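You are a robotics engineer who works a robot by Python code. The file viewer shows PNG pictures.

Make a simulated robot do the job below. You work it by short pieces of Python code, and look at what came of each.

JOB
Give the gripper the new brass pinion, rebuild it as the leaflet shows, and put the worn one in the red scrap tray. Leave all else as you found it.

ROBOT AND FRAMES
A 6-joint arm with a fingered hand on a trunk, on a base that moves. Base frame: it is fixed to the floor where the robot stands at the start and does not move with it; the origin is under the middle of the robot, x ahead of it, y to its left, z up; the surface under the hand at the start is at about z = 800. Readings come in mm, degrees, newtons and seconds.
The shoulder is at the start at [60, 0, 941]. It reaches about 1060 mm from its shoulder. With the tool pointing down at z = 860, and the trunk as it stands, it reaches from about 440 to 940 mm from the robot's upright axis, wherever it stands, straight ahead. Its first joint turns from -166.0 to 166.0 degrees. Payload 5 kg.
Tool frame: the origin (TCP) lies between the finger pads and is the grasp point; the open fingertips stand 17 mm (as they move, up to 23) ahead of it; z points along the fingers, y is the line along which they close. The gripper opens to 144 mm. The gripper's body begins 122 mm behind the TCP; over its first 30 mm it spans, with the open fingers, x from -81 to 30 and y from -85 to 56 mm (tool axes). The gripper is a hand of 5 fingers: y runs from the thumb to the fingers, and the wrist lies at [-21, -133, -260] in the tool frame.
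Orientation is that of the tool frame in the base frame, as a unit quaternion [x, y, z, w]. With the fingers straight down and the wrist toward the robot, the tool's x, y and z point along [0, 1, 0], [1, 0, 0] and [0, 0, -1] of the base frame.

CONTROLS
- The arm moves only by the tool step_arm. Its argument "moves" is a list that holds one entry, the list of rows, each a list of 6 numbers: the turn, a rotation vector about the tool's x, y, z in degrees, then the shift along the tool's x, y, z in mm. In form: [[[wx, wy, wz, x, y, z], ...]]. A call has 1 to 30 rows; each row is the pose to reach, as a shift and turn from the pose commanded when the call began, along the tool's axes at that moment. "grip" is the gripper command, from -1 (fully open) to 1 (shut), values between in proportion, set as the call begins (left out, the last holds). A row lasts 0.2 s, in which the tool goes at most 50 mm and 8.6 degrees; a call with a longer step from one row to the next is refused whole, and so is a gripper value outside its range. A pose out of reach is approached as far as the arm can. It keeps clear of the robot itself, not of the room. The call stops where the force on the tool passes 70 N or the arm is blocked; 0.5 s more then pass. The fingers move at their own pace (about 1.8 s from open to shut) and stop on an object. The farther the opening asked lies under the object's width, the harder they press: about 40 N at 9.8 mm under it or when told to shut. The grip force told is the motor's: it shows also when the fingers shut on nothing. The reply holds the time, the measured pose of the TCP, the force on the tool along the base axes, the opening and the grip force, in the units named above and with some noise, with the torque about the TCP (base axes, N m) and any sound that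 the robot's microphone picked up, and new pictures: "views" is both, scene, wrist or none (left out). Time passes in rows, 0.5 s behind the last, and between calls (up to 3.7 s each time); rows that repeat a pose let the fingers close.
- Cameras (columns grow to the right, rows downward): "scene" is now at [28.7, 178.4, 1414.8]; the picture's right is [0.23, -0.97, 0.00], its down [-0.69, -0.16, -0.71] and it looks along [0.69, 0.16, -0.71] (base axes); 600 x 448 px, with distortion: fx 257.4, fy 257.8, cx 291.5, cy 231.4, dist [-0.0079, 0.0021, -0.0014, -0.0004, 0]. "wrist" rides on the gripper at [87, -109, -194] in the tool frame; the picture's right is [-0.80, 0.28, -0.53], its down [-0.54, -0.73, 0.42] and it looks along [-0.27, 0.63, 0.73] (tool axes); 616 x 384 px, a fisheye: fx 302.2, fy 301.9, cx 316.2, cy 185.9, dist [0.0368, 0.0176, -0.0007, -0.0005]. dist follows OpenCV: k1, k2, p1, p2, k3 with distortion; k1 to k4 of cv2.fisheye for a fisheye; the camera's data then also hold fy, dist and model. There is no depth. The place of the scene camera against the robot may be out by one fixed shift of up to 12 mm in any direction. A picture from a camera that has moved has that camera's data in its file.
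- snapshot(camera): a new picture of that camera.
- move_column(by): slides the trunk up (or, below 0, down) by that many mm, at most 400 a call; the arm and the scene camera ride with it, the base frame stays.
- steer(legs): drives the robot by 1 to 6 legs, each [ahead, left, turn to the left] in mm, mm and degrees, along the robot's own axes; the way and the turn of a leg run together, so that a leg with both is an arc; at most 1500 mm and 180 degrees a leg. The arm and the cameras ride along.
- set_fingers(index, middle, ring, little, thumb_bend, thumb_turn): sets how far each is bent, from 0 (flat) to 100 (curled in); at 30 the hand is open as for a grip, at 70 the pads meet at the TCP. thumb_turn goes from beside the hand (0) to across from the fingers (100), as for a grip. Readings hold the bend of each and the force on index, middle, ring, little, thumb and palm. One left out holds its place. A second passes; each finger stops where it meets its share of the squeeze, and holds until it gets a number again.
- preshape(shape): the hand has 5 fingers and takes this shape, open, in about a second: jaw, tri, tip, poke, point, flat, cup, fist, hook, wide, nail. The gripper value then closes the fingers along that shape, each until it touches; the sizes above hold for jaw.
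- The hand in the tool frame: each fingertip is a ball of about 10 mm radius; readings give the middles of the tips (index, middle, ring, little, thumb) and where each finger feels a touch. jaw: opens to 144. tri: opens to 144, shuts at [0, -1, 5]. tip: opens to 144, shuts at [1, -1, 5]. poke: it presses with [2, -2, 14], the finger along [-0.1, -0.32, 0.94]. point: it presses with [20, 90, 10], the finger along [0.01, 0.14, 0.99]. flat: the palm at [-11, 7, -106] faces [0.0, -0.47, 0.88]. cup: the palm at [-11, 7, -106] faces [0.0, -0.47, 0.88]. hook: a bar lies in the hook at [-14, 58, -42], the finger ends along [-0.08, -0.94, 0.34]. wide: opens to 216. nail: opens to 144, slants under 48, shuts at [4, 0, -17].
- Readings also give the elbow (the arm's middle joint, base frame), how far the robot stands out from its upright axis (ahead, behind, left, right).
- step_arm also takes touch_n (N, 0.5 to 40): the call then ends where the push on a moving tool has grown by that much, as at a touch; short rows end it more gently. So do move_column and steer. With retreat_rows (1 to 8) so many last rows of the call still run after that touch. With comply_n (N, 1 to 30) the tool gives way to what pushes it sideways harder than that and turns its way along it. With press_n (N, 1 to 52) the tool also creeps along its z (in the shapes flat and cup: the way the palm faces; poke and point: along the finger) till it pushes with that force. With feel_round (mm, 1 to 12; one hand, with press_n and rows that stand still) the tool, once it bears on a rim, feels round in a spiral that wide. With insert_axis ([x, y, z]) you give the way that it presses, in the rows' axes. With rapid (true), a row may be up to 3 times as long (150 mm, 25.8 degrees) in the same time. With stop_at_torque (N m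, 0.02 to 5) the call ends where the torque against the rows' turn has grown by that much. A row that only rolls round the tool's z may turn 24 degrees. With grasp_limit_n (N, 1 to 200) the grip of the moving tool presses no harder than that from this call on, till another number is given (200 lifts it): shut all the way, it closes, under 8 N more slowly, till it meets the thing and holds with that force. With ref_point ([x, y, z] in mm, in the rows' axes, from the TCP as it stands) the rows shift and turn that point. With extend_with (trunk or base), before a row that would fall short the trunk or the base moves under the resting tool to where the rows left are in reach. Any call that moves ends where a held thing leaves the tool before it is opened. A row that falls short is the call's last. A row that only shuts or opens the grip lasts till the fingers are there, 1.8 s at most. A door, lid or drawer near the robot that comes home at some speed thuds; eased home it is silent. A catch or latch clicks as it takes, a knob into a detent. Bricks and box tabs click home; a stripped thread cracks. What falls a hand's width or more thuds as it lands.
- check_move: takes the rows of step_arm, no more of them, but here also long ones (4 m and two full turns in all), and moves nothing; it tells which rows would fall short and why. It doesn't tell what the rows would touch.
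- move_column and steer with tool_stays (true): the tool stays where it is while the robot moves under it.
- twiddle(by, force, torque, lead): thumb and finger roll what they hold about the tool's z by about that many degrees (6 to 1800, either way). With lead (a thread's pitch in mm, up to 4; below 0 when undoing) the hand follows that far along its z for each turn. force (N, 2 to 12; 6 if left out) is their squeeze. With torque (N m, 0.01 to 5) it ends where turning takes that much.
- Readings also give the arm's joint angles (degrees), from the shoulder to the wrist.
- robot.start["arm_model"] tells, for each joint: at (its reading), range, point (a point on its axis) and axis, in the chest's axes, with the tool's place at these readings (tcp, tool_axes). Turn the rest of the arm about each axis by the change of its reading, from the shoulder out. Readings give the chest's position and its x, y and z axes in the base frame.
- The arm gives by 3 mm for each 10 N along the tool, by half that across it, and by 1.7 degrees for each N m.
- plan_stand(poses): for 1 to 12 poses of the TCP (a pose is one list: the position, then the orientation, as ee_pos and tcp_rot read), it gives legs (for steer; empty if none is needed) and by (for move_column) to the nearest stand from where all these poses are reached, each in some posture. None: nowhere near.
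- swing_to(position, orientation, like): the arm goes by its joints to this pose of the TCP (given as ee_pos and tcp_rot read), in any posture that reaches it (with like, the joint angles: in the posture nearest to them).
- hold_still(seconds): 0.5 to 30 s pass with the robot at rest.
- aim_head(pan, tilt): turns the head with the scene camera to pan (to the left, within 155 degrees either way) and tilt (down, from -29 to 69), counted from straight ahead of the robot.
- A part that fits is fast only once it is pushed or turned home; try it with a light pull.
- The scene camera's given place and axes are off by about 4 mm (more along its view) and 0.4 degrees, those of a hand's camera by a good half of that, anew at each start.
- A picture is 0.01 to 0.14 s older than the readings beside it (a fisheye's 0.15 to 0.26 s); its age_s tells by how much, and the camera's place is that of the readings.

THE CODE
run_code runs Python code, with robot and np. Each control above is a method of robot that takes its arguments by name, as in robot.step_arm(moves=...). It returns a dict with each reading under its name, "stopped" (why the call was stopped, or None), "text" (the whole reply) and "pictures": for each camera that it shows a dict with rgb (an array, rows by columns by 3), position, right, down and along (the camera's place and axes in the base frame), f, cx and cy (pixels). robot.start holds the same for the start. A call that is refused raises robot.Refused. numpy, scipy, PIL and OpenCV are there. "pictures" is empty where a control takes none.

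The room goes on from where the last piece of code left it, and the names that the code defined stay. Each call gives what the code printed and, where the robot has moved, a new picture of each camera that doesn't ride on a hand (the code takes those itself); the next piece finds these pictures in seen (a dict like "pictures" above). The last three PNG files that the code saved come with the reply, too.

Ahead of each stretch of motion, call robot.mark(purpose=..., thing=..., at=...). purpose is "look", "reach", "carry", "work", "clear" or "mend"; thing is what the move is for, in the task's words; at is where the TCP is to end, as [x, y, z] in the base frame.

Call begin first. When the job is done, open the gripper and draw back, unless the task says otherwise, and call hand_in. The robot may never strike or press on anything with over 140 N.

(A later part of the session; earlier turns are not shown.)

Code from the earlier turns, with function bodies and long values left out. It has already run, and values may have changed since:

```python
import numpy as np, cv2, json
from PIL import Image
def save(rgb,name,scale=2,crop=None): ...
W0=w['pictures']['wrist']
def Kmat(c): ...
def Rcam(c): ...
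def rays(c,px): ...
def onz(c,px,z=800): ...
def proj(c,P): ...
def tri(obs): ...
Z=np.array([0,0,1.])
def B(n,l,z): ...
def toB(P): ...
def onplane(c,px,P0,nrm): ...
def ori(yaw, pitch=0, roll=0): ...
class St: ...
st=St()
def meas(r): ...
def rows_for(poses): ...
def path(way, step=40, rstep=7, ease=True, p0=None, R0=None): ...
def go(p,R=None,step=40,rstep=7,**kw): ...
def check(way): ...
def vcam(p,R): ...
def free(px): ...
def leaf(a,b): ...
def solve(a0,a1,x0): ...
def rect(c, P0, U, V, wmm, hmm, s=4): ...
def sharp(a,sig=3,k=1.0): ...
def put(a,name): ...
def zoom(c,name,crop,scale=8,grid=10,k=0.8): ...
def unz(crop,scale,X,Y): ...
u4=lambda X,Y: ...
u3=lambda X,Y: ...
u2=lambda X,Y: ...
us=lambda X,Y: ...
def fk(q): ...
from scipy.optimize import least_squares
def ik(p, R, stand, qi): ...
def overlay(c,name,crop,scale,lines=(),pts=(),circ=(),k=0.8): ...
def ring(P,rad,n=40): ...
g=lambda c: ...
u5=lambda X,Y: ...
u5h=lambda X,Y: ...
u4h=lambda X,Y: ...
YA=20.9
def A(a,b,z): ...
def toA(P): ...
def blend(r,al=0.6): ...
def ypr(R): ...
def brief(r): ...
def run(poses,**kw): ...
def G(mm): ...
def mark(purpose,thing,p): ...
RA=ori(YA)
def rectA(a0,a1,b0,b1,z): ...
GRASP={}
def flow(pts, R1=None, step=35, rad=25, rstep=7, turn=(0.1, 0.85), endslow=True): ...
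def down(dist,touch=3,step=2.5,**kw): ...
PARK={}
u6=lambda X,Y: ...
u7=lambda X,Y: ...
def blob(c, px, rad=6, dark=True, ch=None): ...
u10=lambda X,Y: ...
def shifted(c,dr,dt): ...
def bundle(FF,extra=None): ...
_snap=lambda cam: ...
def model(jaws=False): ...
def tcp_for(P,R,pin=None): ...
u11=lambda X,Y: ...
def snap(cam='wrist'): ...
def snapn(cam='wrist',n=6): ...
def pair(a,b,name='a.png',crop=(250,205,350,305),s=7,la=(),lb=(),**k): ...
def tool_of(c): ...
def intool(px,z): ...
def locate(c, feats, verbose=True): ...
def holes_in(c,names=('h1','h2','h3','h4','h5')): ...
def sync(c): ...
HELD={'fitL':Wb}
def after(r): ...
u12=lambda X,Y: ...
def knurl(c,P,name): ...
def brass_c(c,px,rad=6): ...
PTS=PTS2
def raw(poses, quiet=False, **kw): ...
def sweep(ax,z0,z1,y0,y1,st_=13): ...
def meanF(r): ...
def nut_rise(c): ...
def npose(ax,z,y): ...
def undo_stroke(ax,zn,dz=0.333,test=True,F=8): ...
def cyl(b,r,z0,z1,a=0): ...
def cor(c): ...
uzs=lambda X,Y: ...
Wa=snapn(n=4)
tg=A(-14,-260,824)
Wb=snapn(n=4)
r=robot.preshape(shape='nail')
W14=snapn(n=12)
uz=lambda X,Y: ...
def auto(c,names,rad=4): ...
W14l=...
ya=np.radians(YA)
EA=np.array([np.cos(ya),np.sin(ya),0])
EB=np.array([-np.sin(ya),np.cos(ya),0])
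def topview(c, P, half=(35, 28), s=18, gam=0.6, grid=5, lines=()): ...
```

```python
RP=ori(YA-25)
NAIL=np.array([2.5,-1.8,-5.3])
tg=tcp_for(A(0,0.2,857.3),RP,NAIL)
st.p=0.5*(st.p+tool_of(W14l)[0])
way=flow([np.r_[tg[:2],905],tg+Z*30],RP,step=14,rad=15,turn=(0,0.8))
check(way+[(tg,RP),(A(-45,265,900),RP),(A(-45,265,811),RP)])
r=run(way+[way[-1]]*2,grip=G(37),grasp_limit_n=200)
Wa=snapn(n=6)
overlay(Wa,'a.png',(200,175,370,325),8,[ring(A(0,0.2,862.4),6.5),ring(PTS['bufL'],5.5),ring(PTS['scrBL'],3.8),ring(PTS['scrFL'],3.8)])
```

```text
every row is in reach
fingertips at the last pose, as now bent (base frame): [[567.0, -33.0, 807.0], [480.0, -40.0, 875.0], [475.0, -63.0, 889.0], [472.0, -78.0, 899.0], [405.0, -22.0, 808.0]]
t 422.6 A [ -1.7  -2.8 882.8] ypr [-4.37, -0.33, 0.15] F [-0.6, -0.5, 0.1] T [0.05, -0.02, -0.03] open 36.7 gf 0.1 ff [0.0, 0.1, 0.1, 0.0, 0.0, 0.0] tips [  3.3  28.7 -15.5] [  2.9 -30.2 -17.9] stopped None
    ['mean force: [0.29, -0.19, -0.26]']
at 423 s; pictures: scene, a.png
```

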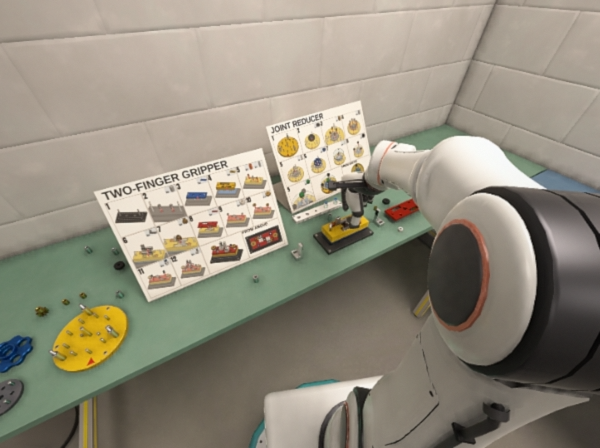

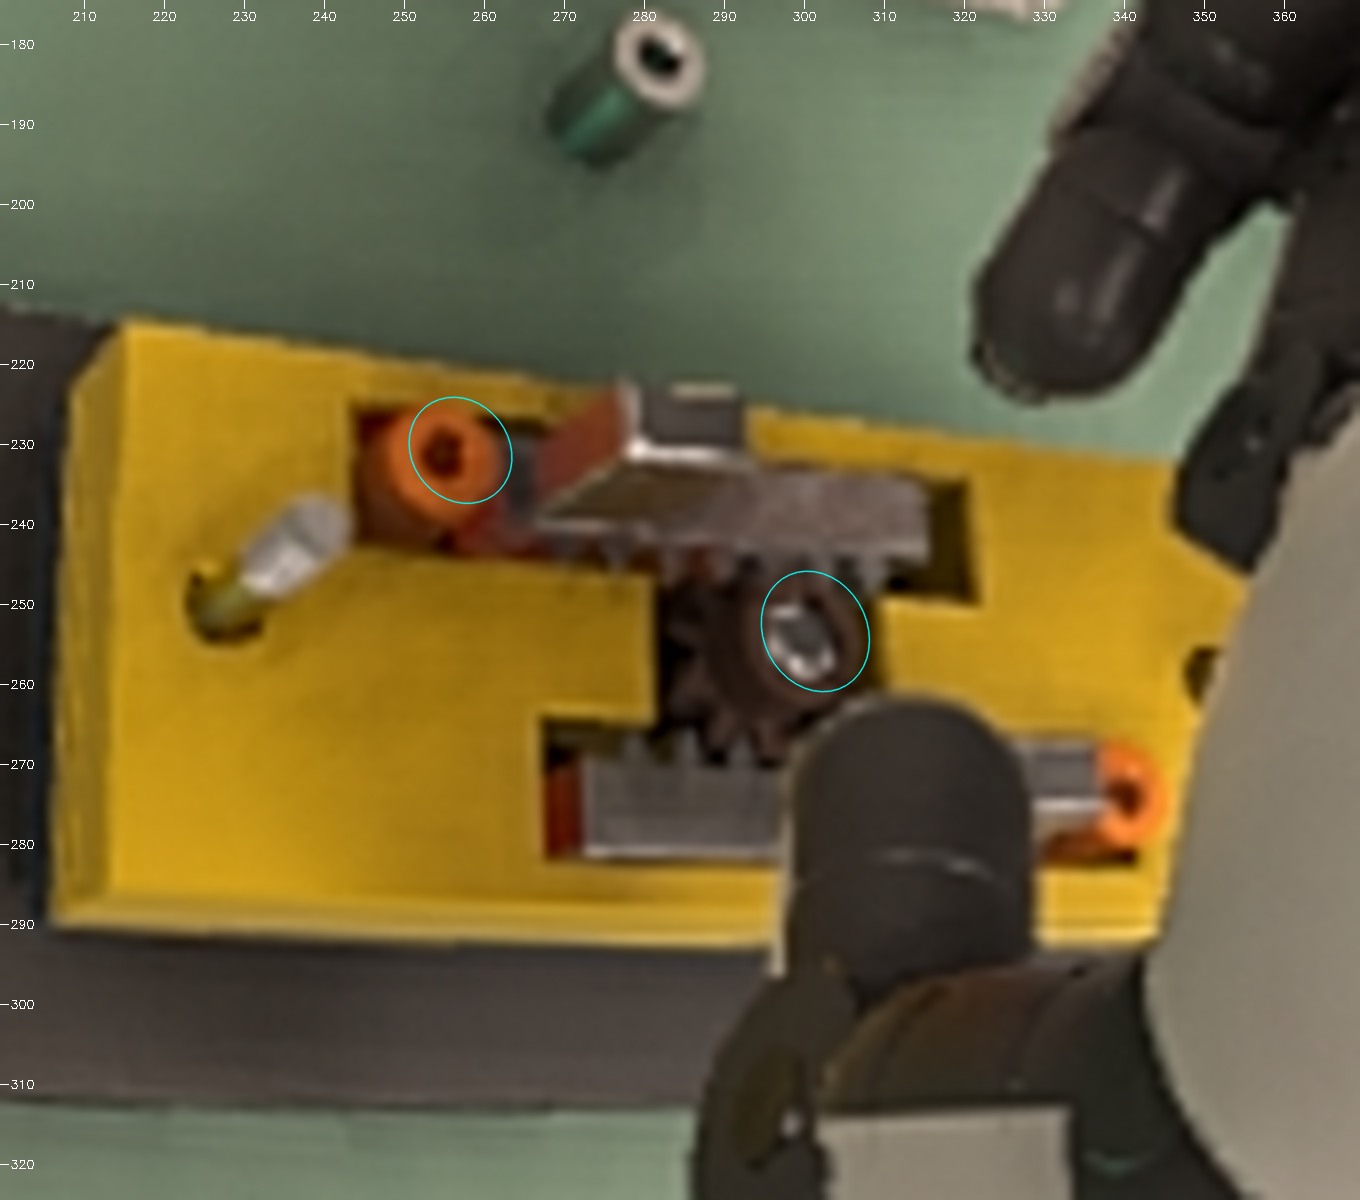

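```python
uz=lambda X,Y:unz((200,175),8,X,Y)
W15=locate(Wa,[(PTS['bufL'],uz(443,455)),(PTS['bufR'],uz(1126,797)),(PTS['pin'],uz(799,640)),(PTS['bush'],uz(660,58))]+holes_in(Wa,('h1','h2','h3')))
sync(W15)
r=run([(tg+Z*d,RP) for d in (27,21,15,10,6.5,4,2,0.5,-1,-2.5)],touch_n=2)
pre=snapn(n=4)
overlay(pre,'a.png',(240,185,370,315),9)
```

```text
locate [0.08, 0.03, -0.06, 1.26, -0.32, 0.82] res [[0.2, 0.2], [-0.3, -0.3], [0.3, 0.0], [-0.1, 0.0], [0.0, -0.1], [-0.2, 0.0], [0.1, 0.1]] tcp moves [ 1.4 -1.1  0.4] tcp A [ -0.1  -2.4 881.5]
t 425.4 A [  1.3  -3.2 851.1] ypr [-4.3, 0.23, 0.25] F [0.0, -0.2, 0.4] T [-0.02, -0.02, -0.01] open 37.7 gf 0.1 ff [0.9, 0.1, 0.0, 0.0, 0.0, 0.0] tips [  3.3  28.7 -15.5] [  2.9 -30.2 -17.9] stopped stopped in row 10: the force on the tool changed by as much as was asked; the commanded pose now lies on the row's line, as far along as the tool got
    ['touch: [[8.0, 25.0, -5.8], -, -, -, -]', "stopped in row 10: the force on the tool changed by as much as was asked; the commanded pose now lies on the row's line, as far along as the tool got"]
at 425 s; pictures: scene, a.png
```

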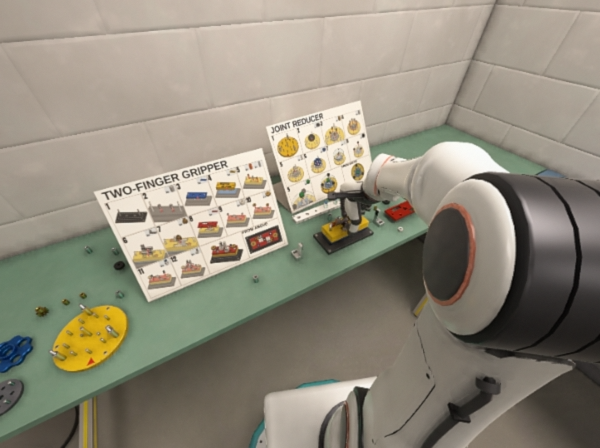

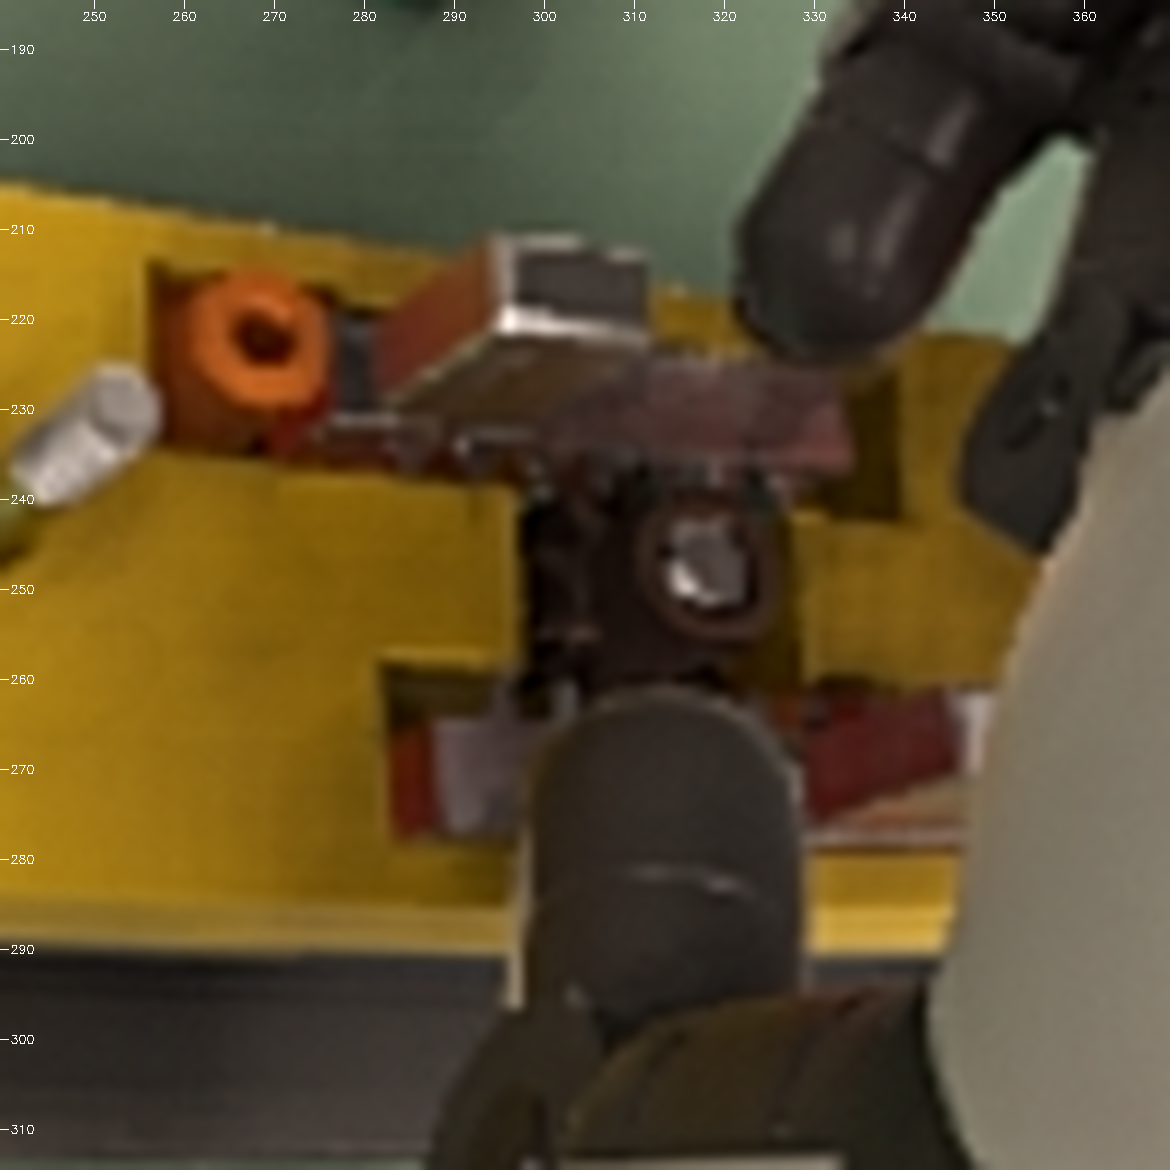

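```python
print(intool((318,247),-11.3))
r=run([(st.p,st.R)]*9,grip=1,grasp_limit_n=6)
Wa=snapn(n=4); GRASP['pinion']=dict(pose=meas(r),img=Wa,pre=pre,r=r); pair(pre,Wa,crop=(270,200,360,290),s=8)
```

```text
[  3.1  -3.7 -11.3]
t 428.8 A [  1.5  -4.6 852.4] ypr [-4.3, 0.23, 0.25] F [-0.7, -0.3, 2.6] T [0.02, 0.01, 0.01] open 5.8 gf 5.0 ff [4.7, 0.1, 0.1, 0.1, 4.8, 0.0] tips [  5.    9.5 -15.8] [  2.7 -17.9 -18.1] stopped None
    ['mean force: [-0.51, 0.03, 1.29]', 'touch: [[5.5, 4.1, -10.7], -, -, -, [2.8, -10.1, -9.7]]']
at 429 s; pictures: scene, a.png
```

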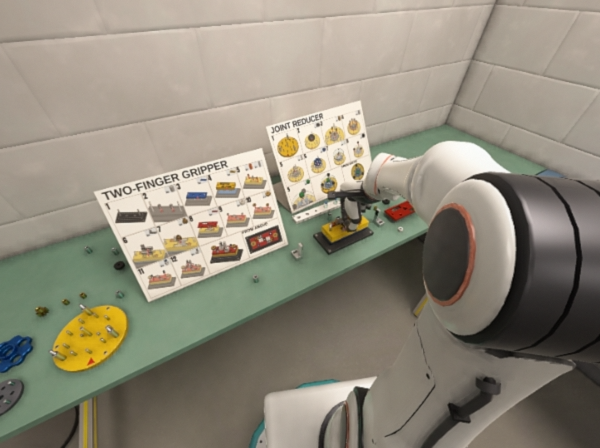

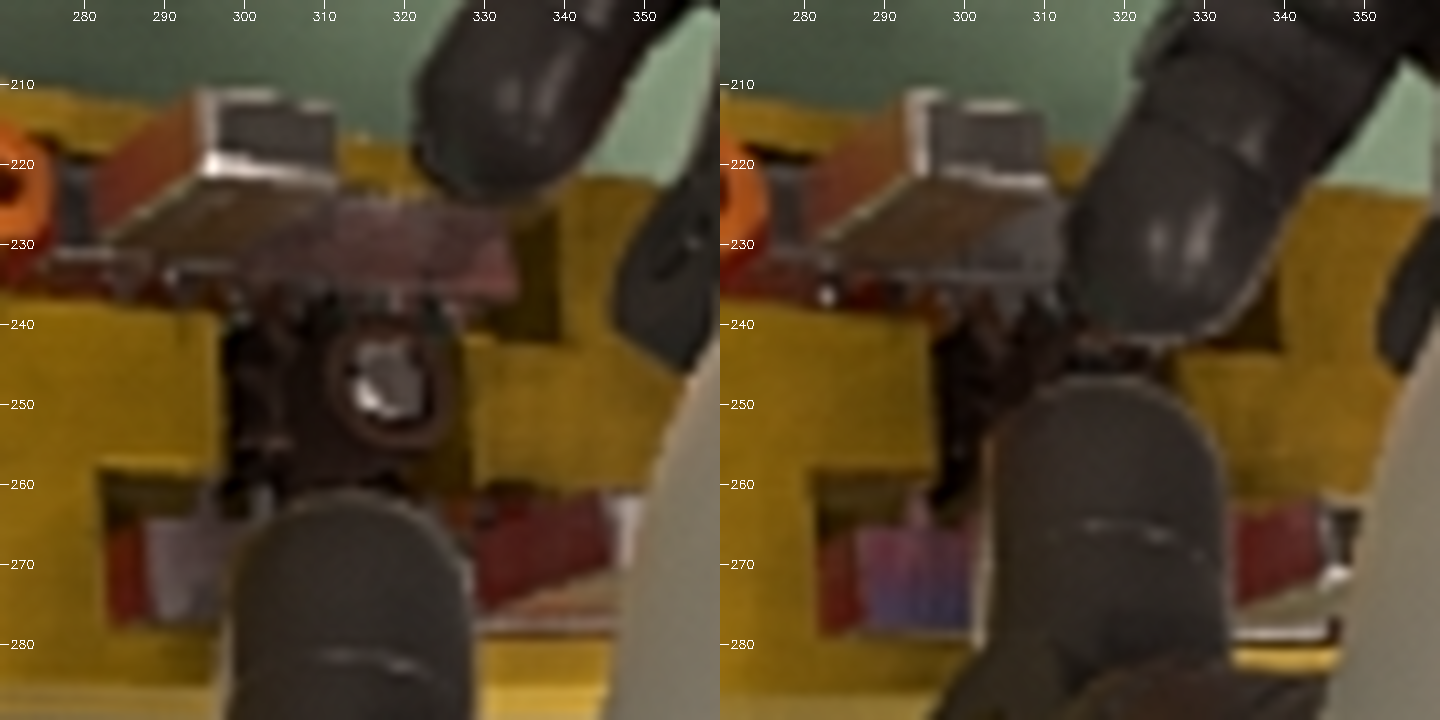

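```python
mark('carry','worn pinion',A(-45,265,811))
p0=st.p.copy()
r=run([(p0+Z*d,RP) for d in (1.5,3.5,6,9)],touch_n=8)
Wb=snapn(n=5); pair(Wa,Wb,crop=(270,200,360,290),s=8)
put(255*(np.asarray(Image.open('a.png'))/255.)**0.65,'a.png')
```

```text
t 430.1 A [  1.9  -4.9 860.6] ypr [-3.73, 0.09, -0.4] F [-0.6, 0.6, -0.4] T [0.03, -0.02, -0.01] open 4.2 gf 3.0 ff [2.5, 0.0, 0.0, 0.0, 2.5, 0.1] tips [  4.5  10.6 -15.1] [  3.  -16.9 -18.4] stopped None
    ['touch: [[4.1, 4.5, -6.8], -, -, -, [3.3, -8.8, -6.9]]']
at 430 s; pictures: scene, a.png
```

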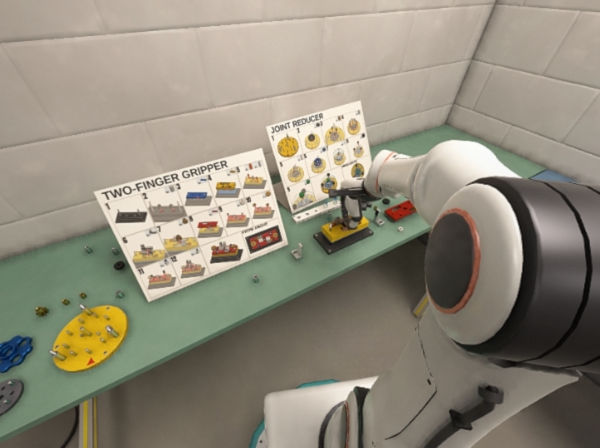

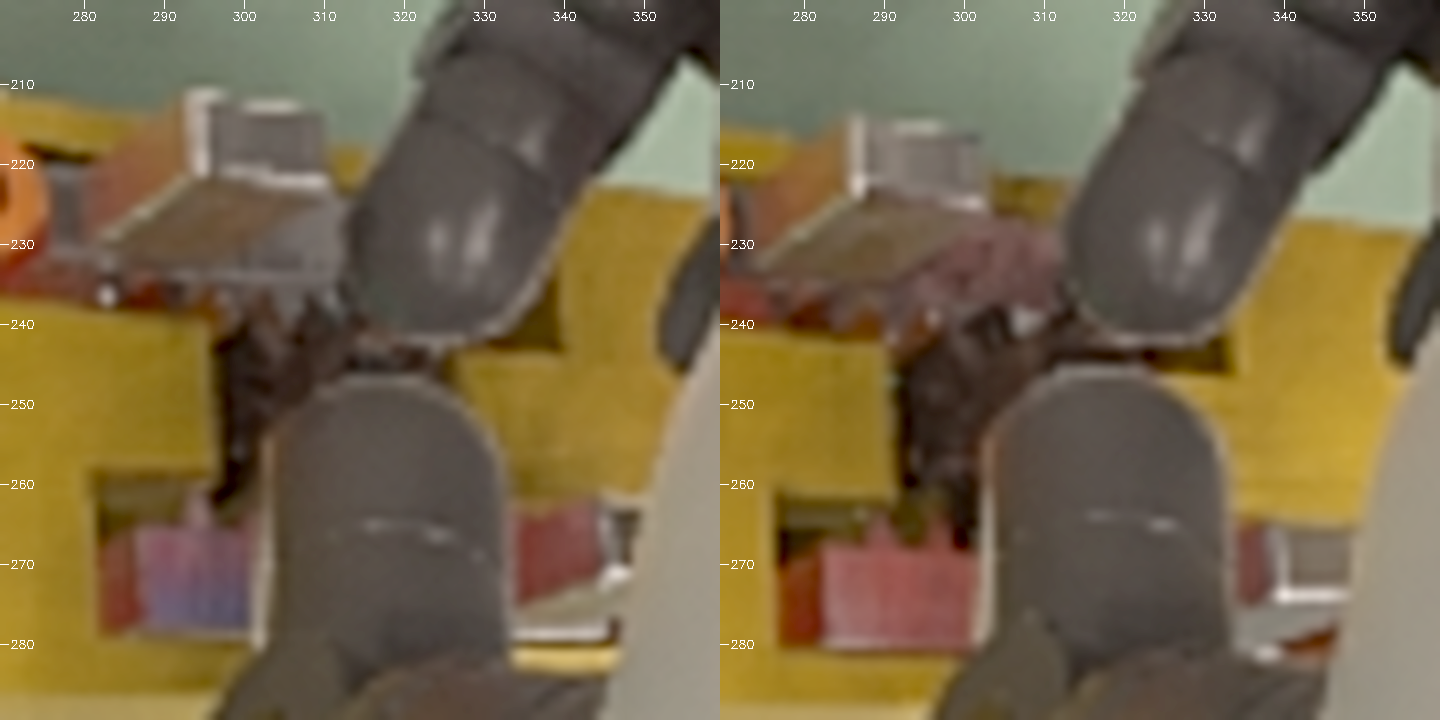

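```python
p0=st.p.copy()
r=run([(p0+Z*d,RP) for d in (3,6.5,10,14,19,25)],touch_n=6)
Wc=snapn(n=8); HELD['worn']=Wc
a=overlay(Wc,None,(240,200,360,300),10); put(255*(a/255.)**0.65,'a.png')
S=snapn('scene',8); zoom(S,'b.png',(315,185,390,250),12)
```

```text
t 431.8 A [  1.6  -4.1 886.1] ypr [-4.37, 0.24, 0.09] F [0.2, 0.4, 0.0] T [-0.01, -0.04, 0.02] open 4.2 gf 2.9 ff [2.3, 0.0, 0.0, 0.1, 2.3, 0.1] tips [  4.5  10.6 -15.1] [  3.  -16.9 -18.4] stopped None
    ['touch: [[3.0, 3.8, -7.7], -, -, -, [2.6, -9.2, -6.6]]']
at 432 s; pictures: scene, a.png, b.png
```

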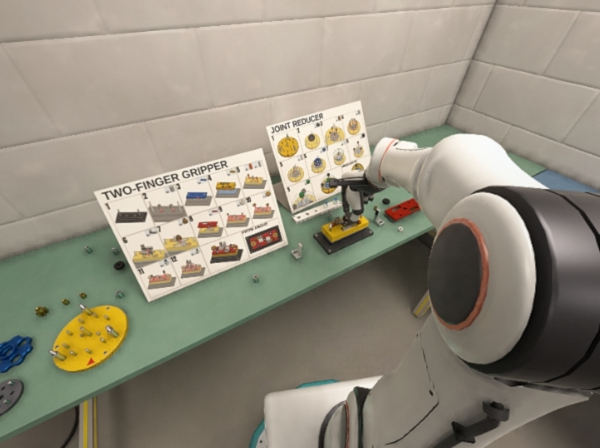

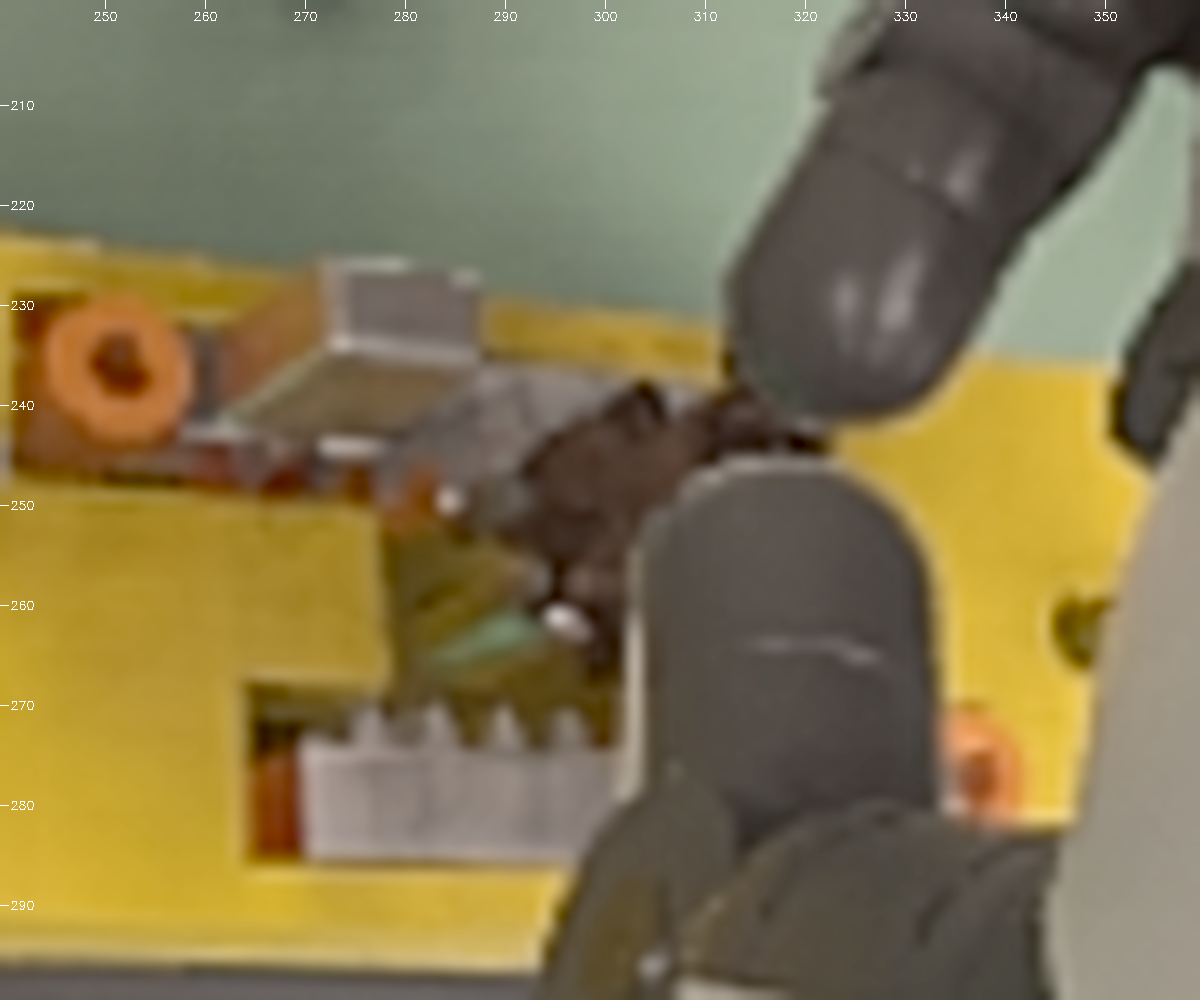

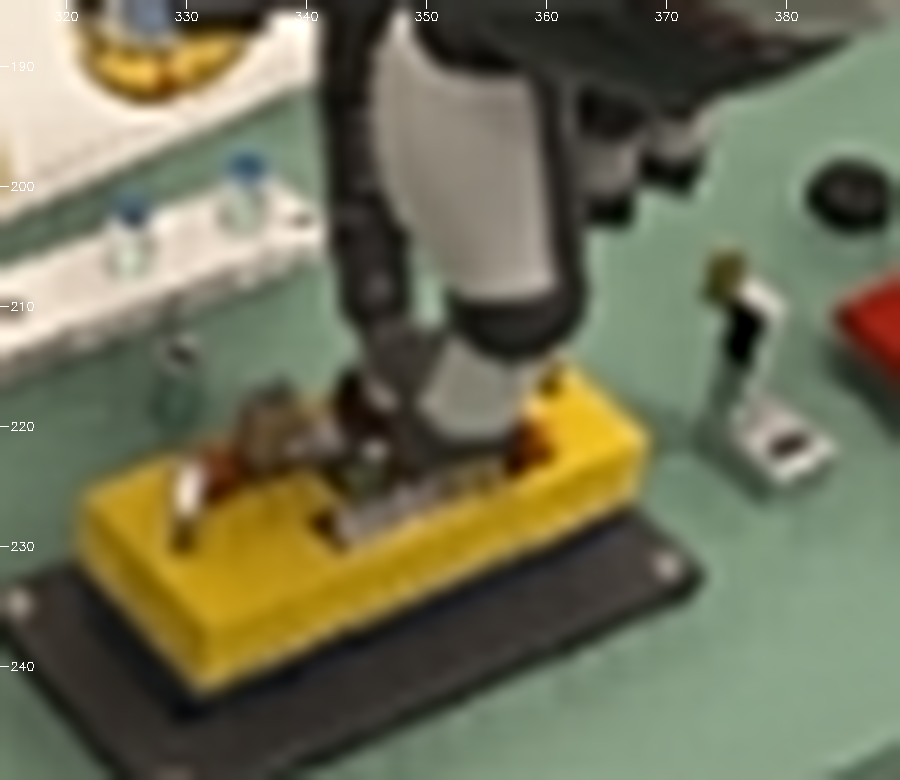

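```python
r=run(flow([st.p+Z*32,A(-45,265,915),A(-45,265,822)],RP,rad=35,step=28))
Wa=snapn(n=3)
r=down(18,touch=1.8,step=1.8)
Wb=snapn(n=4); PARK['worn']=dict(pose=meas(r),img=Wb)
pair(Wa,Wb,crop=(270,200,360,290),s=8)
```

```text
t 436.0 A [-47.1 264.7 820.1] ypr [-3.89, 0.16, 0.01] F [0.3, -0.7, 0.2] T [-0.03, -0.04, -0.01] open 3.5 gf 2.9 ff [3.1, 0.0, 0.1, 0.0, 3.1, 0.1] tips [  5.1   9.9 -14.6] [  3.  -16.9 -18.4] stopped None
    ['touch: [[2.3, 3.8, -5.6], -, -, -, [2.5, -8.9, -6.7]]']
t 437.8 A [-46.9 265.  812.6] ypr [-3.89, 0.16, 0.01] F [-0.3, -0.2, 1.3] T [0.02, 0.01, 0.02] open 3.6 gf 4.0 ff [3.7, 0.0, 0.0, 0.2, 3.0, 0.1] tips [  5.1   9.9 -14.6] [  2.9 -17.5 -16.8] stopped stopped in row 7: the force on the tool changed by as much as was asked; the commanded pose now lies on the row's line, as far along as the tool got
    ['touch: [[3.3, 2.9, -7.9], -, -, -, [3.2, -9.7, -6.9]]', "stopped in row 7: the force on the tool changed by as much as was asked; the commanded pose now lies on the row's line, as far along as the tool got"]
at 438 s; pictures: scene, a.png
```

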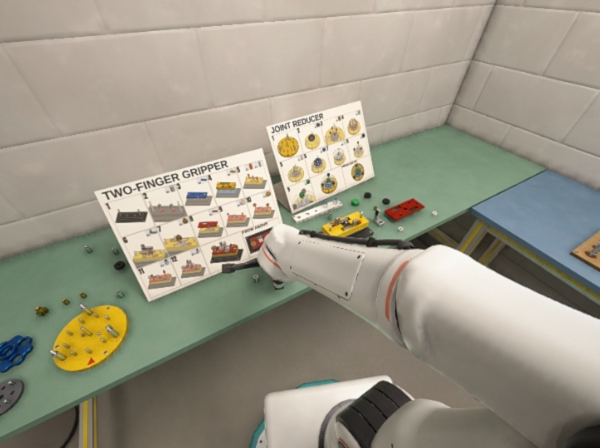

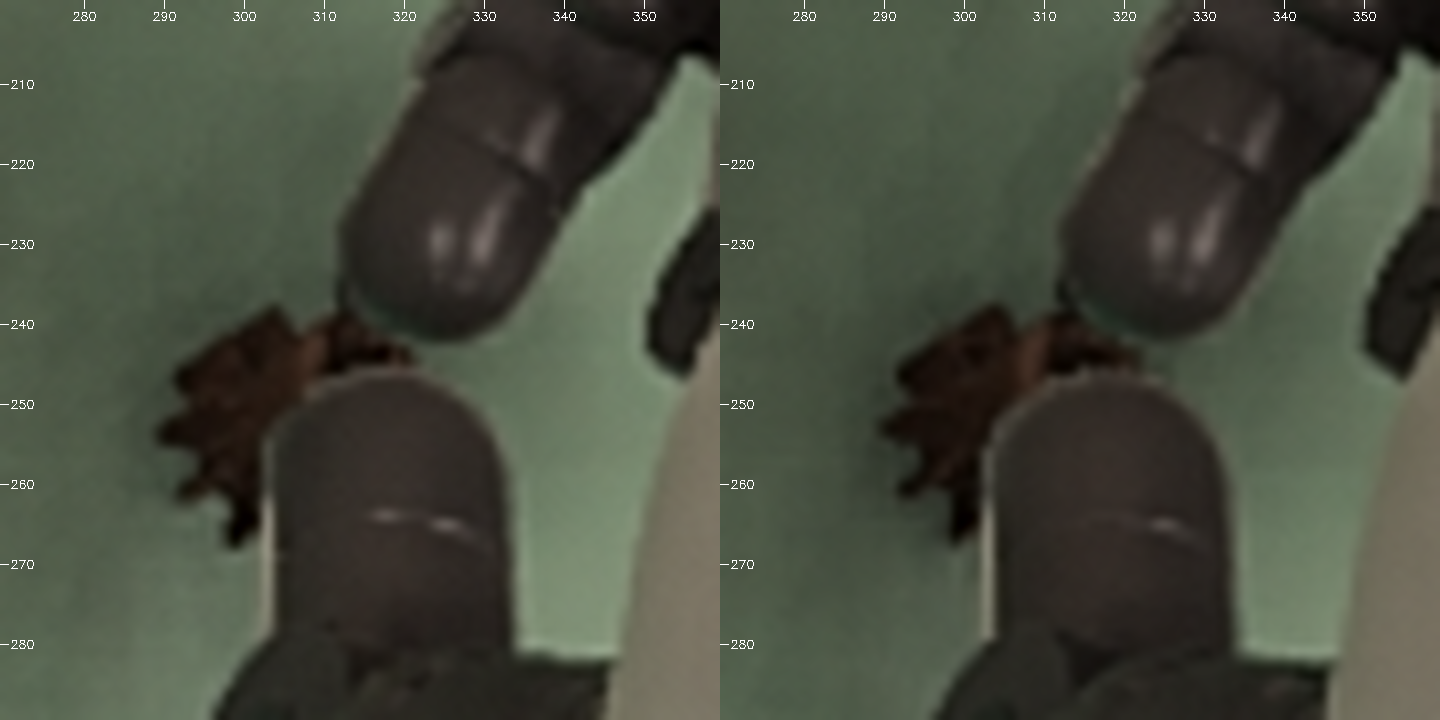

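```python
mark('clear','worn pinion',st.p+Z*30)
r=run([(st.p,st.R)]*4,grip=G(30))
Wb=snapn(n=8); PARK['worn']['free']=Wb; PARK['worn']['freepose']=meas(r)
a=overlay(Wb,None,(280,220,345,280),12); put(255*(a/255.)**0.65,'a.png')
W0c=cor(W0); PNEW=onz(W0c,(122.9,149.3),821.5); print(toB(PNEW))
put(topview(W0c,np.r_[PNEW[:2],813],half=(25,25),s=16,gam=0.8,lines=[[(-25,0),(25,0)],[(0,-25),(0,25)]]),'b.png')
for nm,px,z in [('bush1',(160,161),816),('bush2',(188,169),816),('blue',(63,205),812),('plate',(184,272),812),('post',(199,211),860),('spacer',(245,213),823)]: print(nm,toB(onz(W0c,px,z)))
```

```text
t 439.8 A [-46.6 265.2 812.2] ypr [-3.89, 0.16, 0.01] F [-0.5, -0.2, 0.7] T [0.0, -0.03, -0.02] open 30.7 gf 0.0 ff [0.0, 0.0, 0.0, 0.0, 0.1, 0.0] tips [  2.6  25.3 -15.9] [  3.1 -27.6 -16.5] stopped None
    ['mean force: [0.0, -0.08, -0.05]']
[637.  387.  821.5]
bush1 [639.3 335.5 816. ]
bush2 [639.7 295.9 816. ]
blue [547.1 436.  812. ]
plate [503.4 275.2 812. ]
post [565.2 276.1 860. ]
spacer [594.4 208.9 823. ]
at 440 s; pictures: scene, a.png, b.png
```

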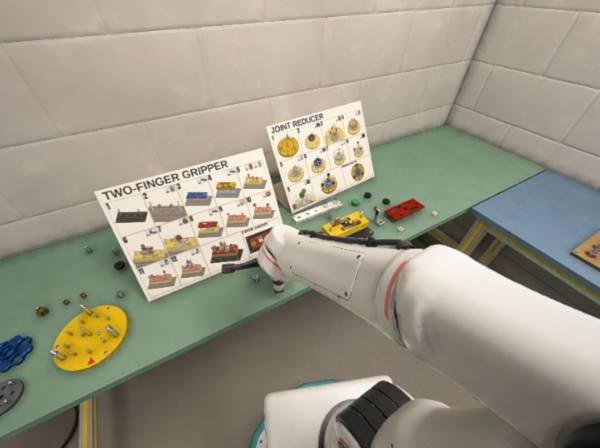

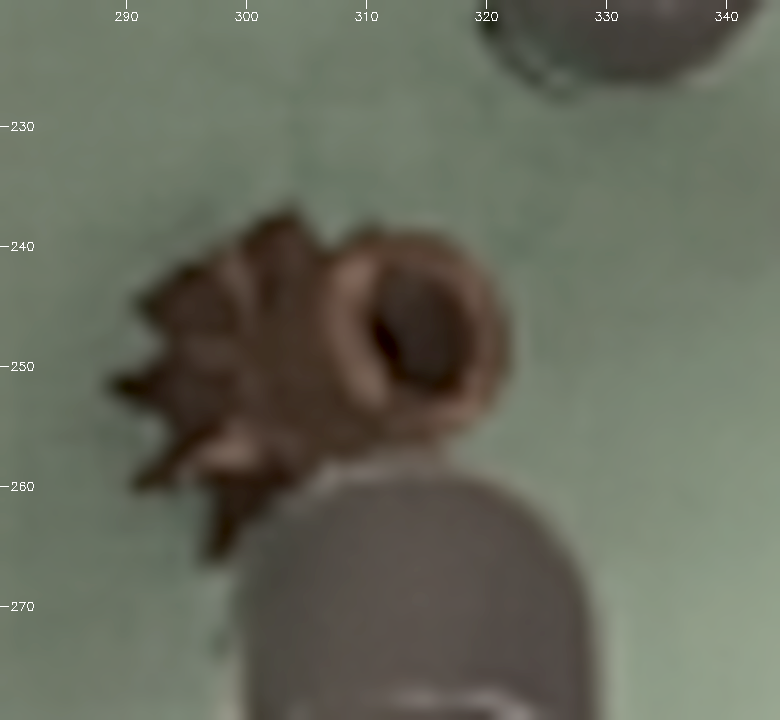

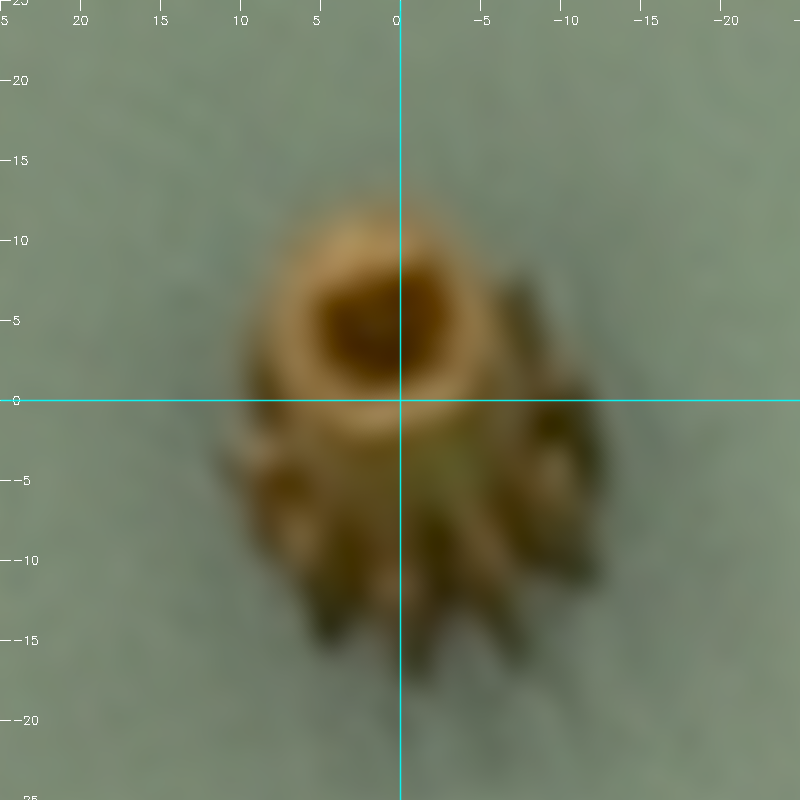

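```python
tipsW=np.array([(290.7,244.7),(288.3,251.6),(290.5,260.2),(297,266.6)])
def fitgear(c,tips,top,z0,H=None,R=None):
    P=onz(c,tips,z0); T=onz(c,top,z0+20)
    def f(x):
        cen=x[:2]; HH=x[2] if H is None else H; RR=x[3] if R is None else R
        d=P[:,:2]-cen; an=np.degrees(np.arctan2(d[:,1],d[:,0]))
        return np.r_[np.linalg.norm(d,axis=1)-RR,np.radians((an-x[4]+18)%36-18)*12,(onz(c,top,z0+HH)[:2]-cen)*2,(x[2]-20)*0.01,(x[3]-12)*0.3]
    d=P[:,:2]-T[:2]; a0=np.degrees(np.angle(np.exp(10j*np.arctan2(d[:,1],d[:,0])).sum()))/10
    s=least_squares(f,np.r_[T[:2],20,12,a0]); return s.x,s.fun
x,f=fitgear(Wb,tipsW,(314.3,247.2),801.5); print(x,f.round(2),'phase to the hand',(x[4]-(YA-25))%36)
PWORN=np.r_[x[:2],801.5]
RN=ori(YA+11)
tg=tcp_for(np.r_[PNEW[:2],815],RN,NAIL)
way=flow([st.p+Z*55,B(485,-60,900),B(485,190,915),np.r_[tg[:2],915],tg+Z*40],RN,rad=60,step=45,turn=(0.1,0.8))
print(len(way)); check(way+[(tg,RN)])
```

```text
[482.9 -22.6  20.6  11.3  -1. ] [-0.1 -0.  -0.   0.1  0.3 -0.3 -0.2  0.2 -0.  -0.   0.  -0.2] phase to the hand 3.069074046750115
18
every row is in reach
fingertips at the last pose, as now bent (base frame): [[490.0, 597.0, 823.0], [472.0, 567.0, 874.0], [480.0, 545.0, 887.0], [486.0, 531.0, 896.0], [445.0, 569.0, 824.0]]
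at 440 s; pictures: scene
```

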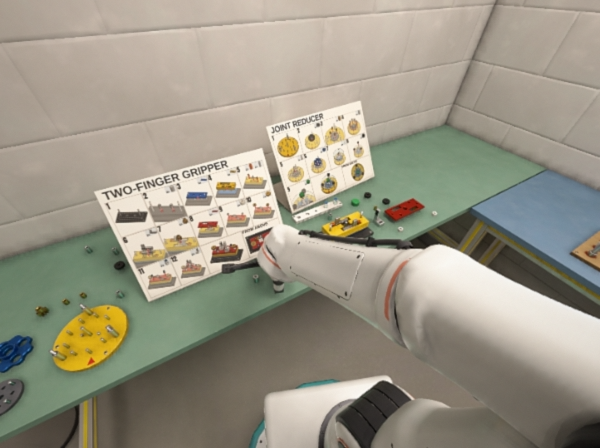

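```python
c=HELD['worn']; uz=lambda X,Y:unz((240,200),10,X,Y)
W16=locate(c,[(PTS['bufL'],uz(119,365)),(PTS['bufR'],uz(977,775)),(PTS['bush'],blob(c,proj(c,PTS['bush'])[0],3)[0])]+holes_in(c,('h1','h2','h3')))
ln=[[(-28,b),(28,b)] for b in (0,27,-27)]
put(np.vstack([topview(W15,A(0,0,855),half=(38,25),s=13,lines=ln),topview(W16,A(0,0,855),half=(38,25),s=13,lines=ln)]),'a.png')
```

```text
locate [-0.03, 0.05, 0.01, 0.16, 0.06, 1.89] res [[0.3, -0.2], [-0.5, 0.1], [0.4, -0.3], [0.1, 0.2], [-0.2, 0.1], [-0.0, 0.1]] tcp moves [ 1.1 -1.  -1.3] tcp A [  2.1  -3.8 885.6]
at 440 s; pictures: a.png
```

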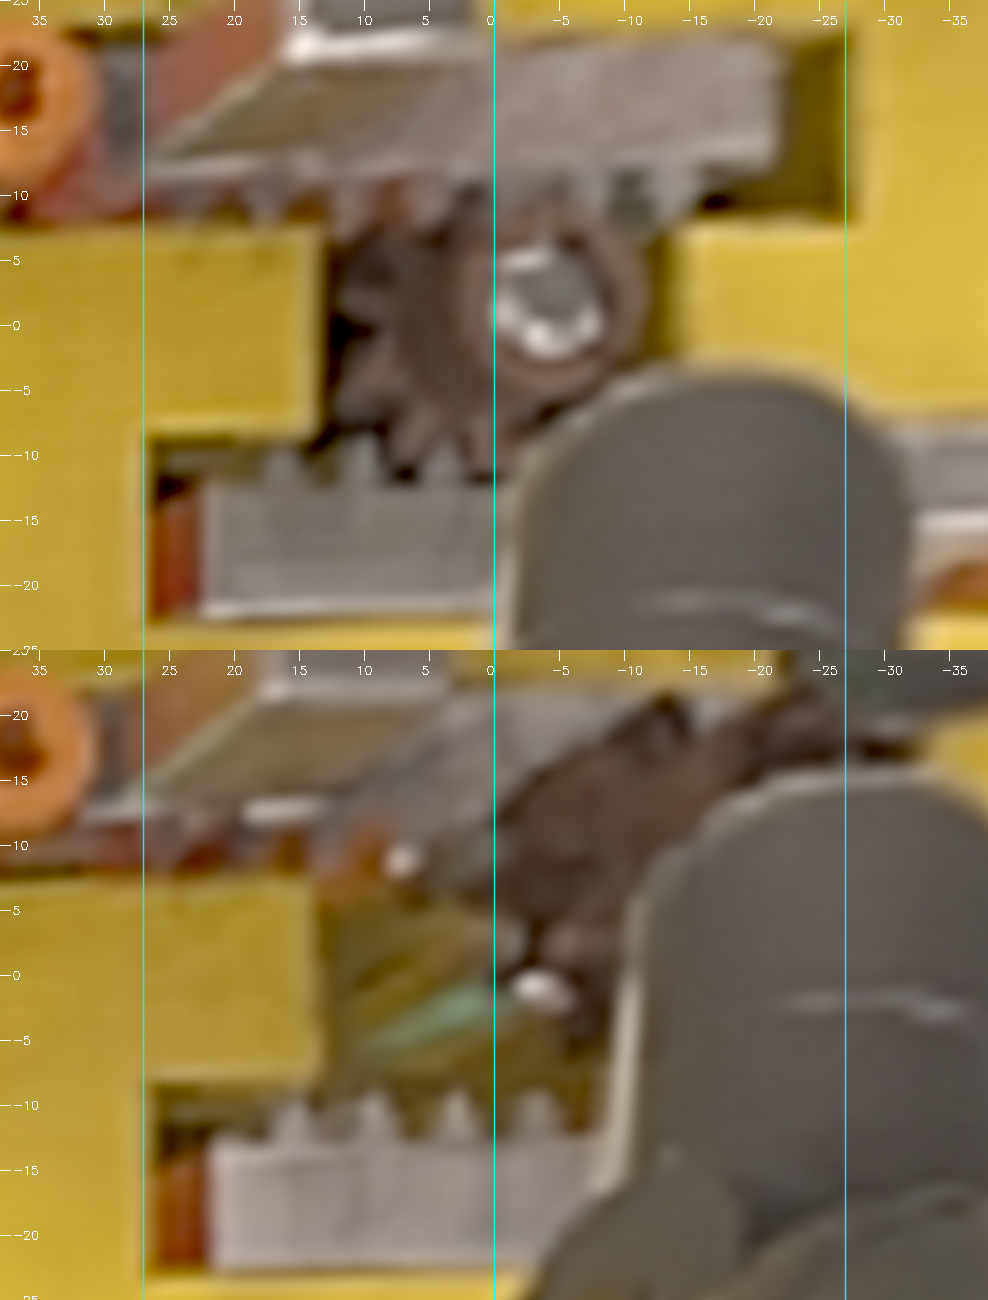

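```python
mark('reach','new brass pinion',tg)
r=run(way)
Wa=snapn(n=10)
save(Wa['rgb'],'w.png',2)
overlay(Wa,'a.png',(250,220,340,290),12,[ring(PNEW,6.5)])
```

```text
t 443.9 A [155.6 838.8 848. ] ypr [31.85, -0.17, 0.3] F [0.2, -0.3, 0.1] T [-0.02, 0.03, -0.01] open 30.7 gf 0.1 ff [0.0, 0.1, 0.0, 0.0, 0.1, 0.0] tips [  2.6  25.3 -15.9] [  3.1 -27.6 -16.5] stopped None
at 444 s; pictures: scene, w.png, a.png
```

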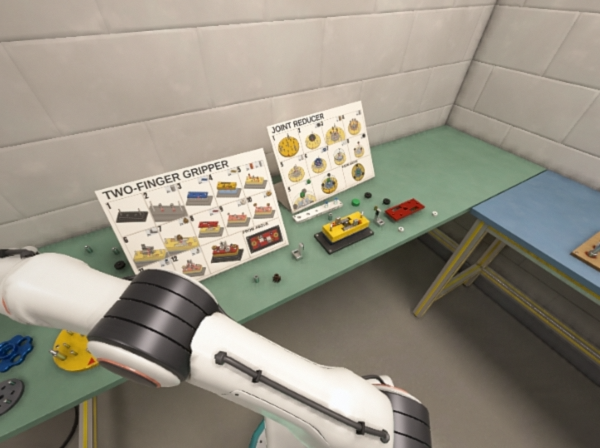

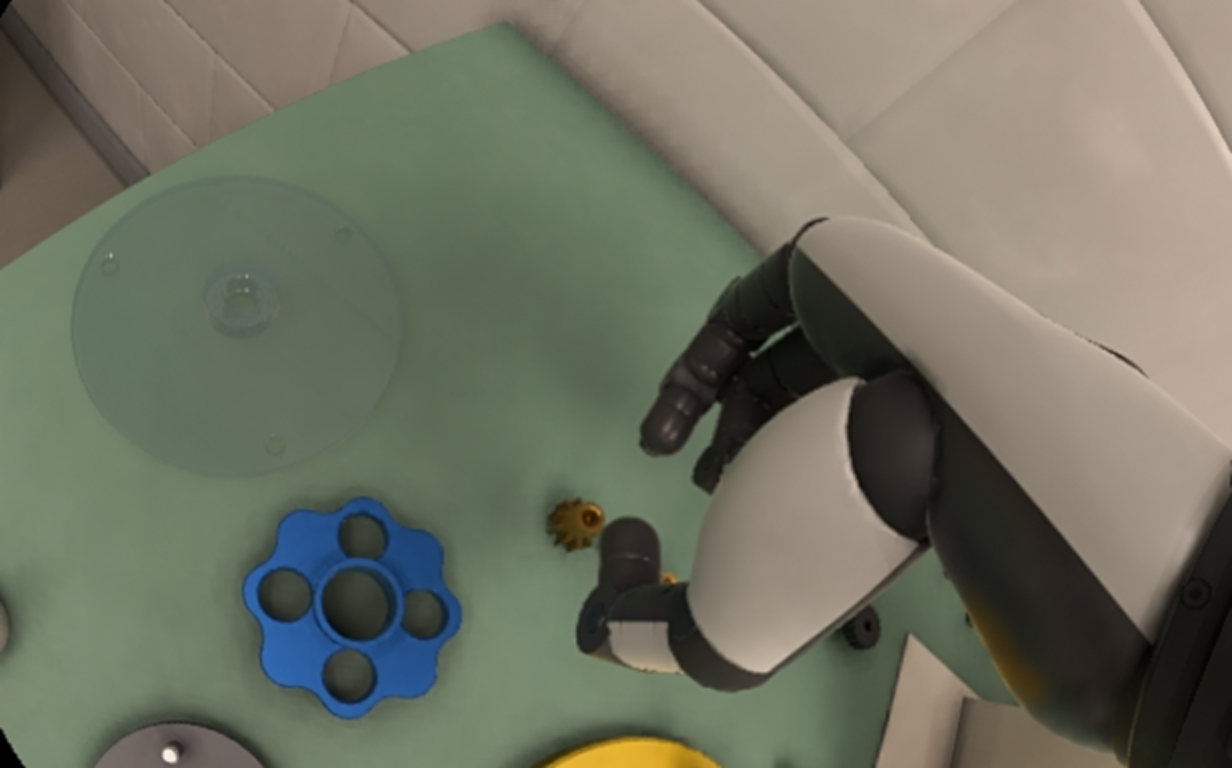

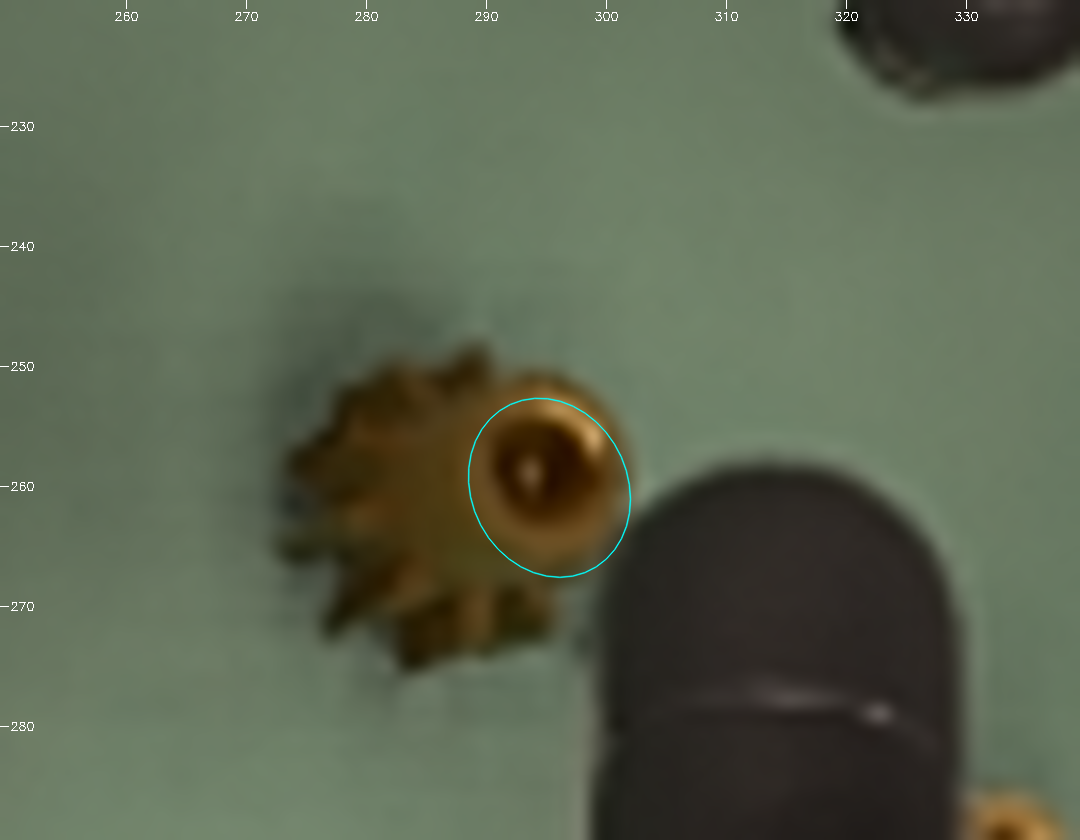

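```python
P,e=tri([(W0c,(122.9,149.3)),(Wa,(295.1,258.5))]); print(toB(P),e)
x,f=fitgear(Wa,np.array([(273.2,257.7),(272.4,265.2),(276.6,272.6),(283,275.6)]),(295.1,258.5),801.5); print(toB(np.r_[x[:2],0]),x[2:],f.round(2),'phase to bench',(x[4]-YA)%36)
Pn=onz(Wa,(295.1,258.5),822.1); sync(Wa); print(toB(Pn),toB(st.p))
tg=tcp_for(Pn,RN,np.array([3.2,-2.6,-12.0]))
r=run([(tg+Z*d,RN) for d in (33,25,17,10,5,2,0)],touch_n=2.5)
pre=snapn(n=6)
overlay(pre,'a.png',(275,215,345,280),12,[ring(Pn,6.5)])
```

```text
[638.8 387.4 819.3] [array([ 0.1, -0.3]), array([-0.3,  0.3])]
[637.4 388.4   0. ] [21.  11.4 14.3] [ 0.   0.2  0.1 -0.3 -0.  -0.1  0.3 -0.1 -0.  -0.1  0.  -0.2] phase to bench 29.43198243945472
[637.7 388.2 822.1] [641.6 386.5 847.6]
t 446.1 A [153.7 837.6 808.3] ypr [31.75, -0.13, -0.47] F [-0.2, 0.7, 0.5] T [0.03, 0.02, -0.01] open 30.7 gf 0.3 ff [0.1, 0.0, 0.1, 0.1, 0.1, 0.0] tips [  2.6  25.3 -15.9] [  3.1 -27.6 -16.5] stopped None
at 446 s; pictures: scene, a.png
```

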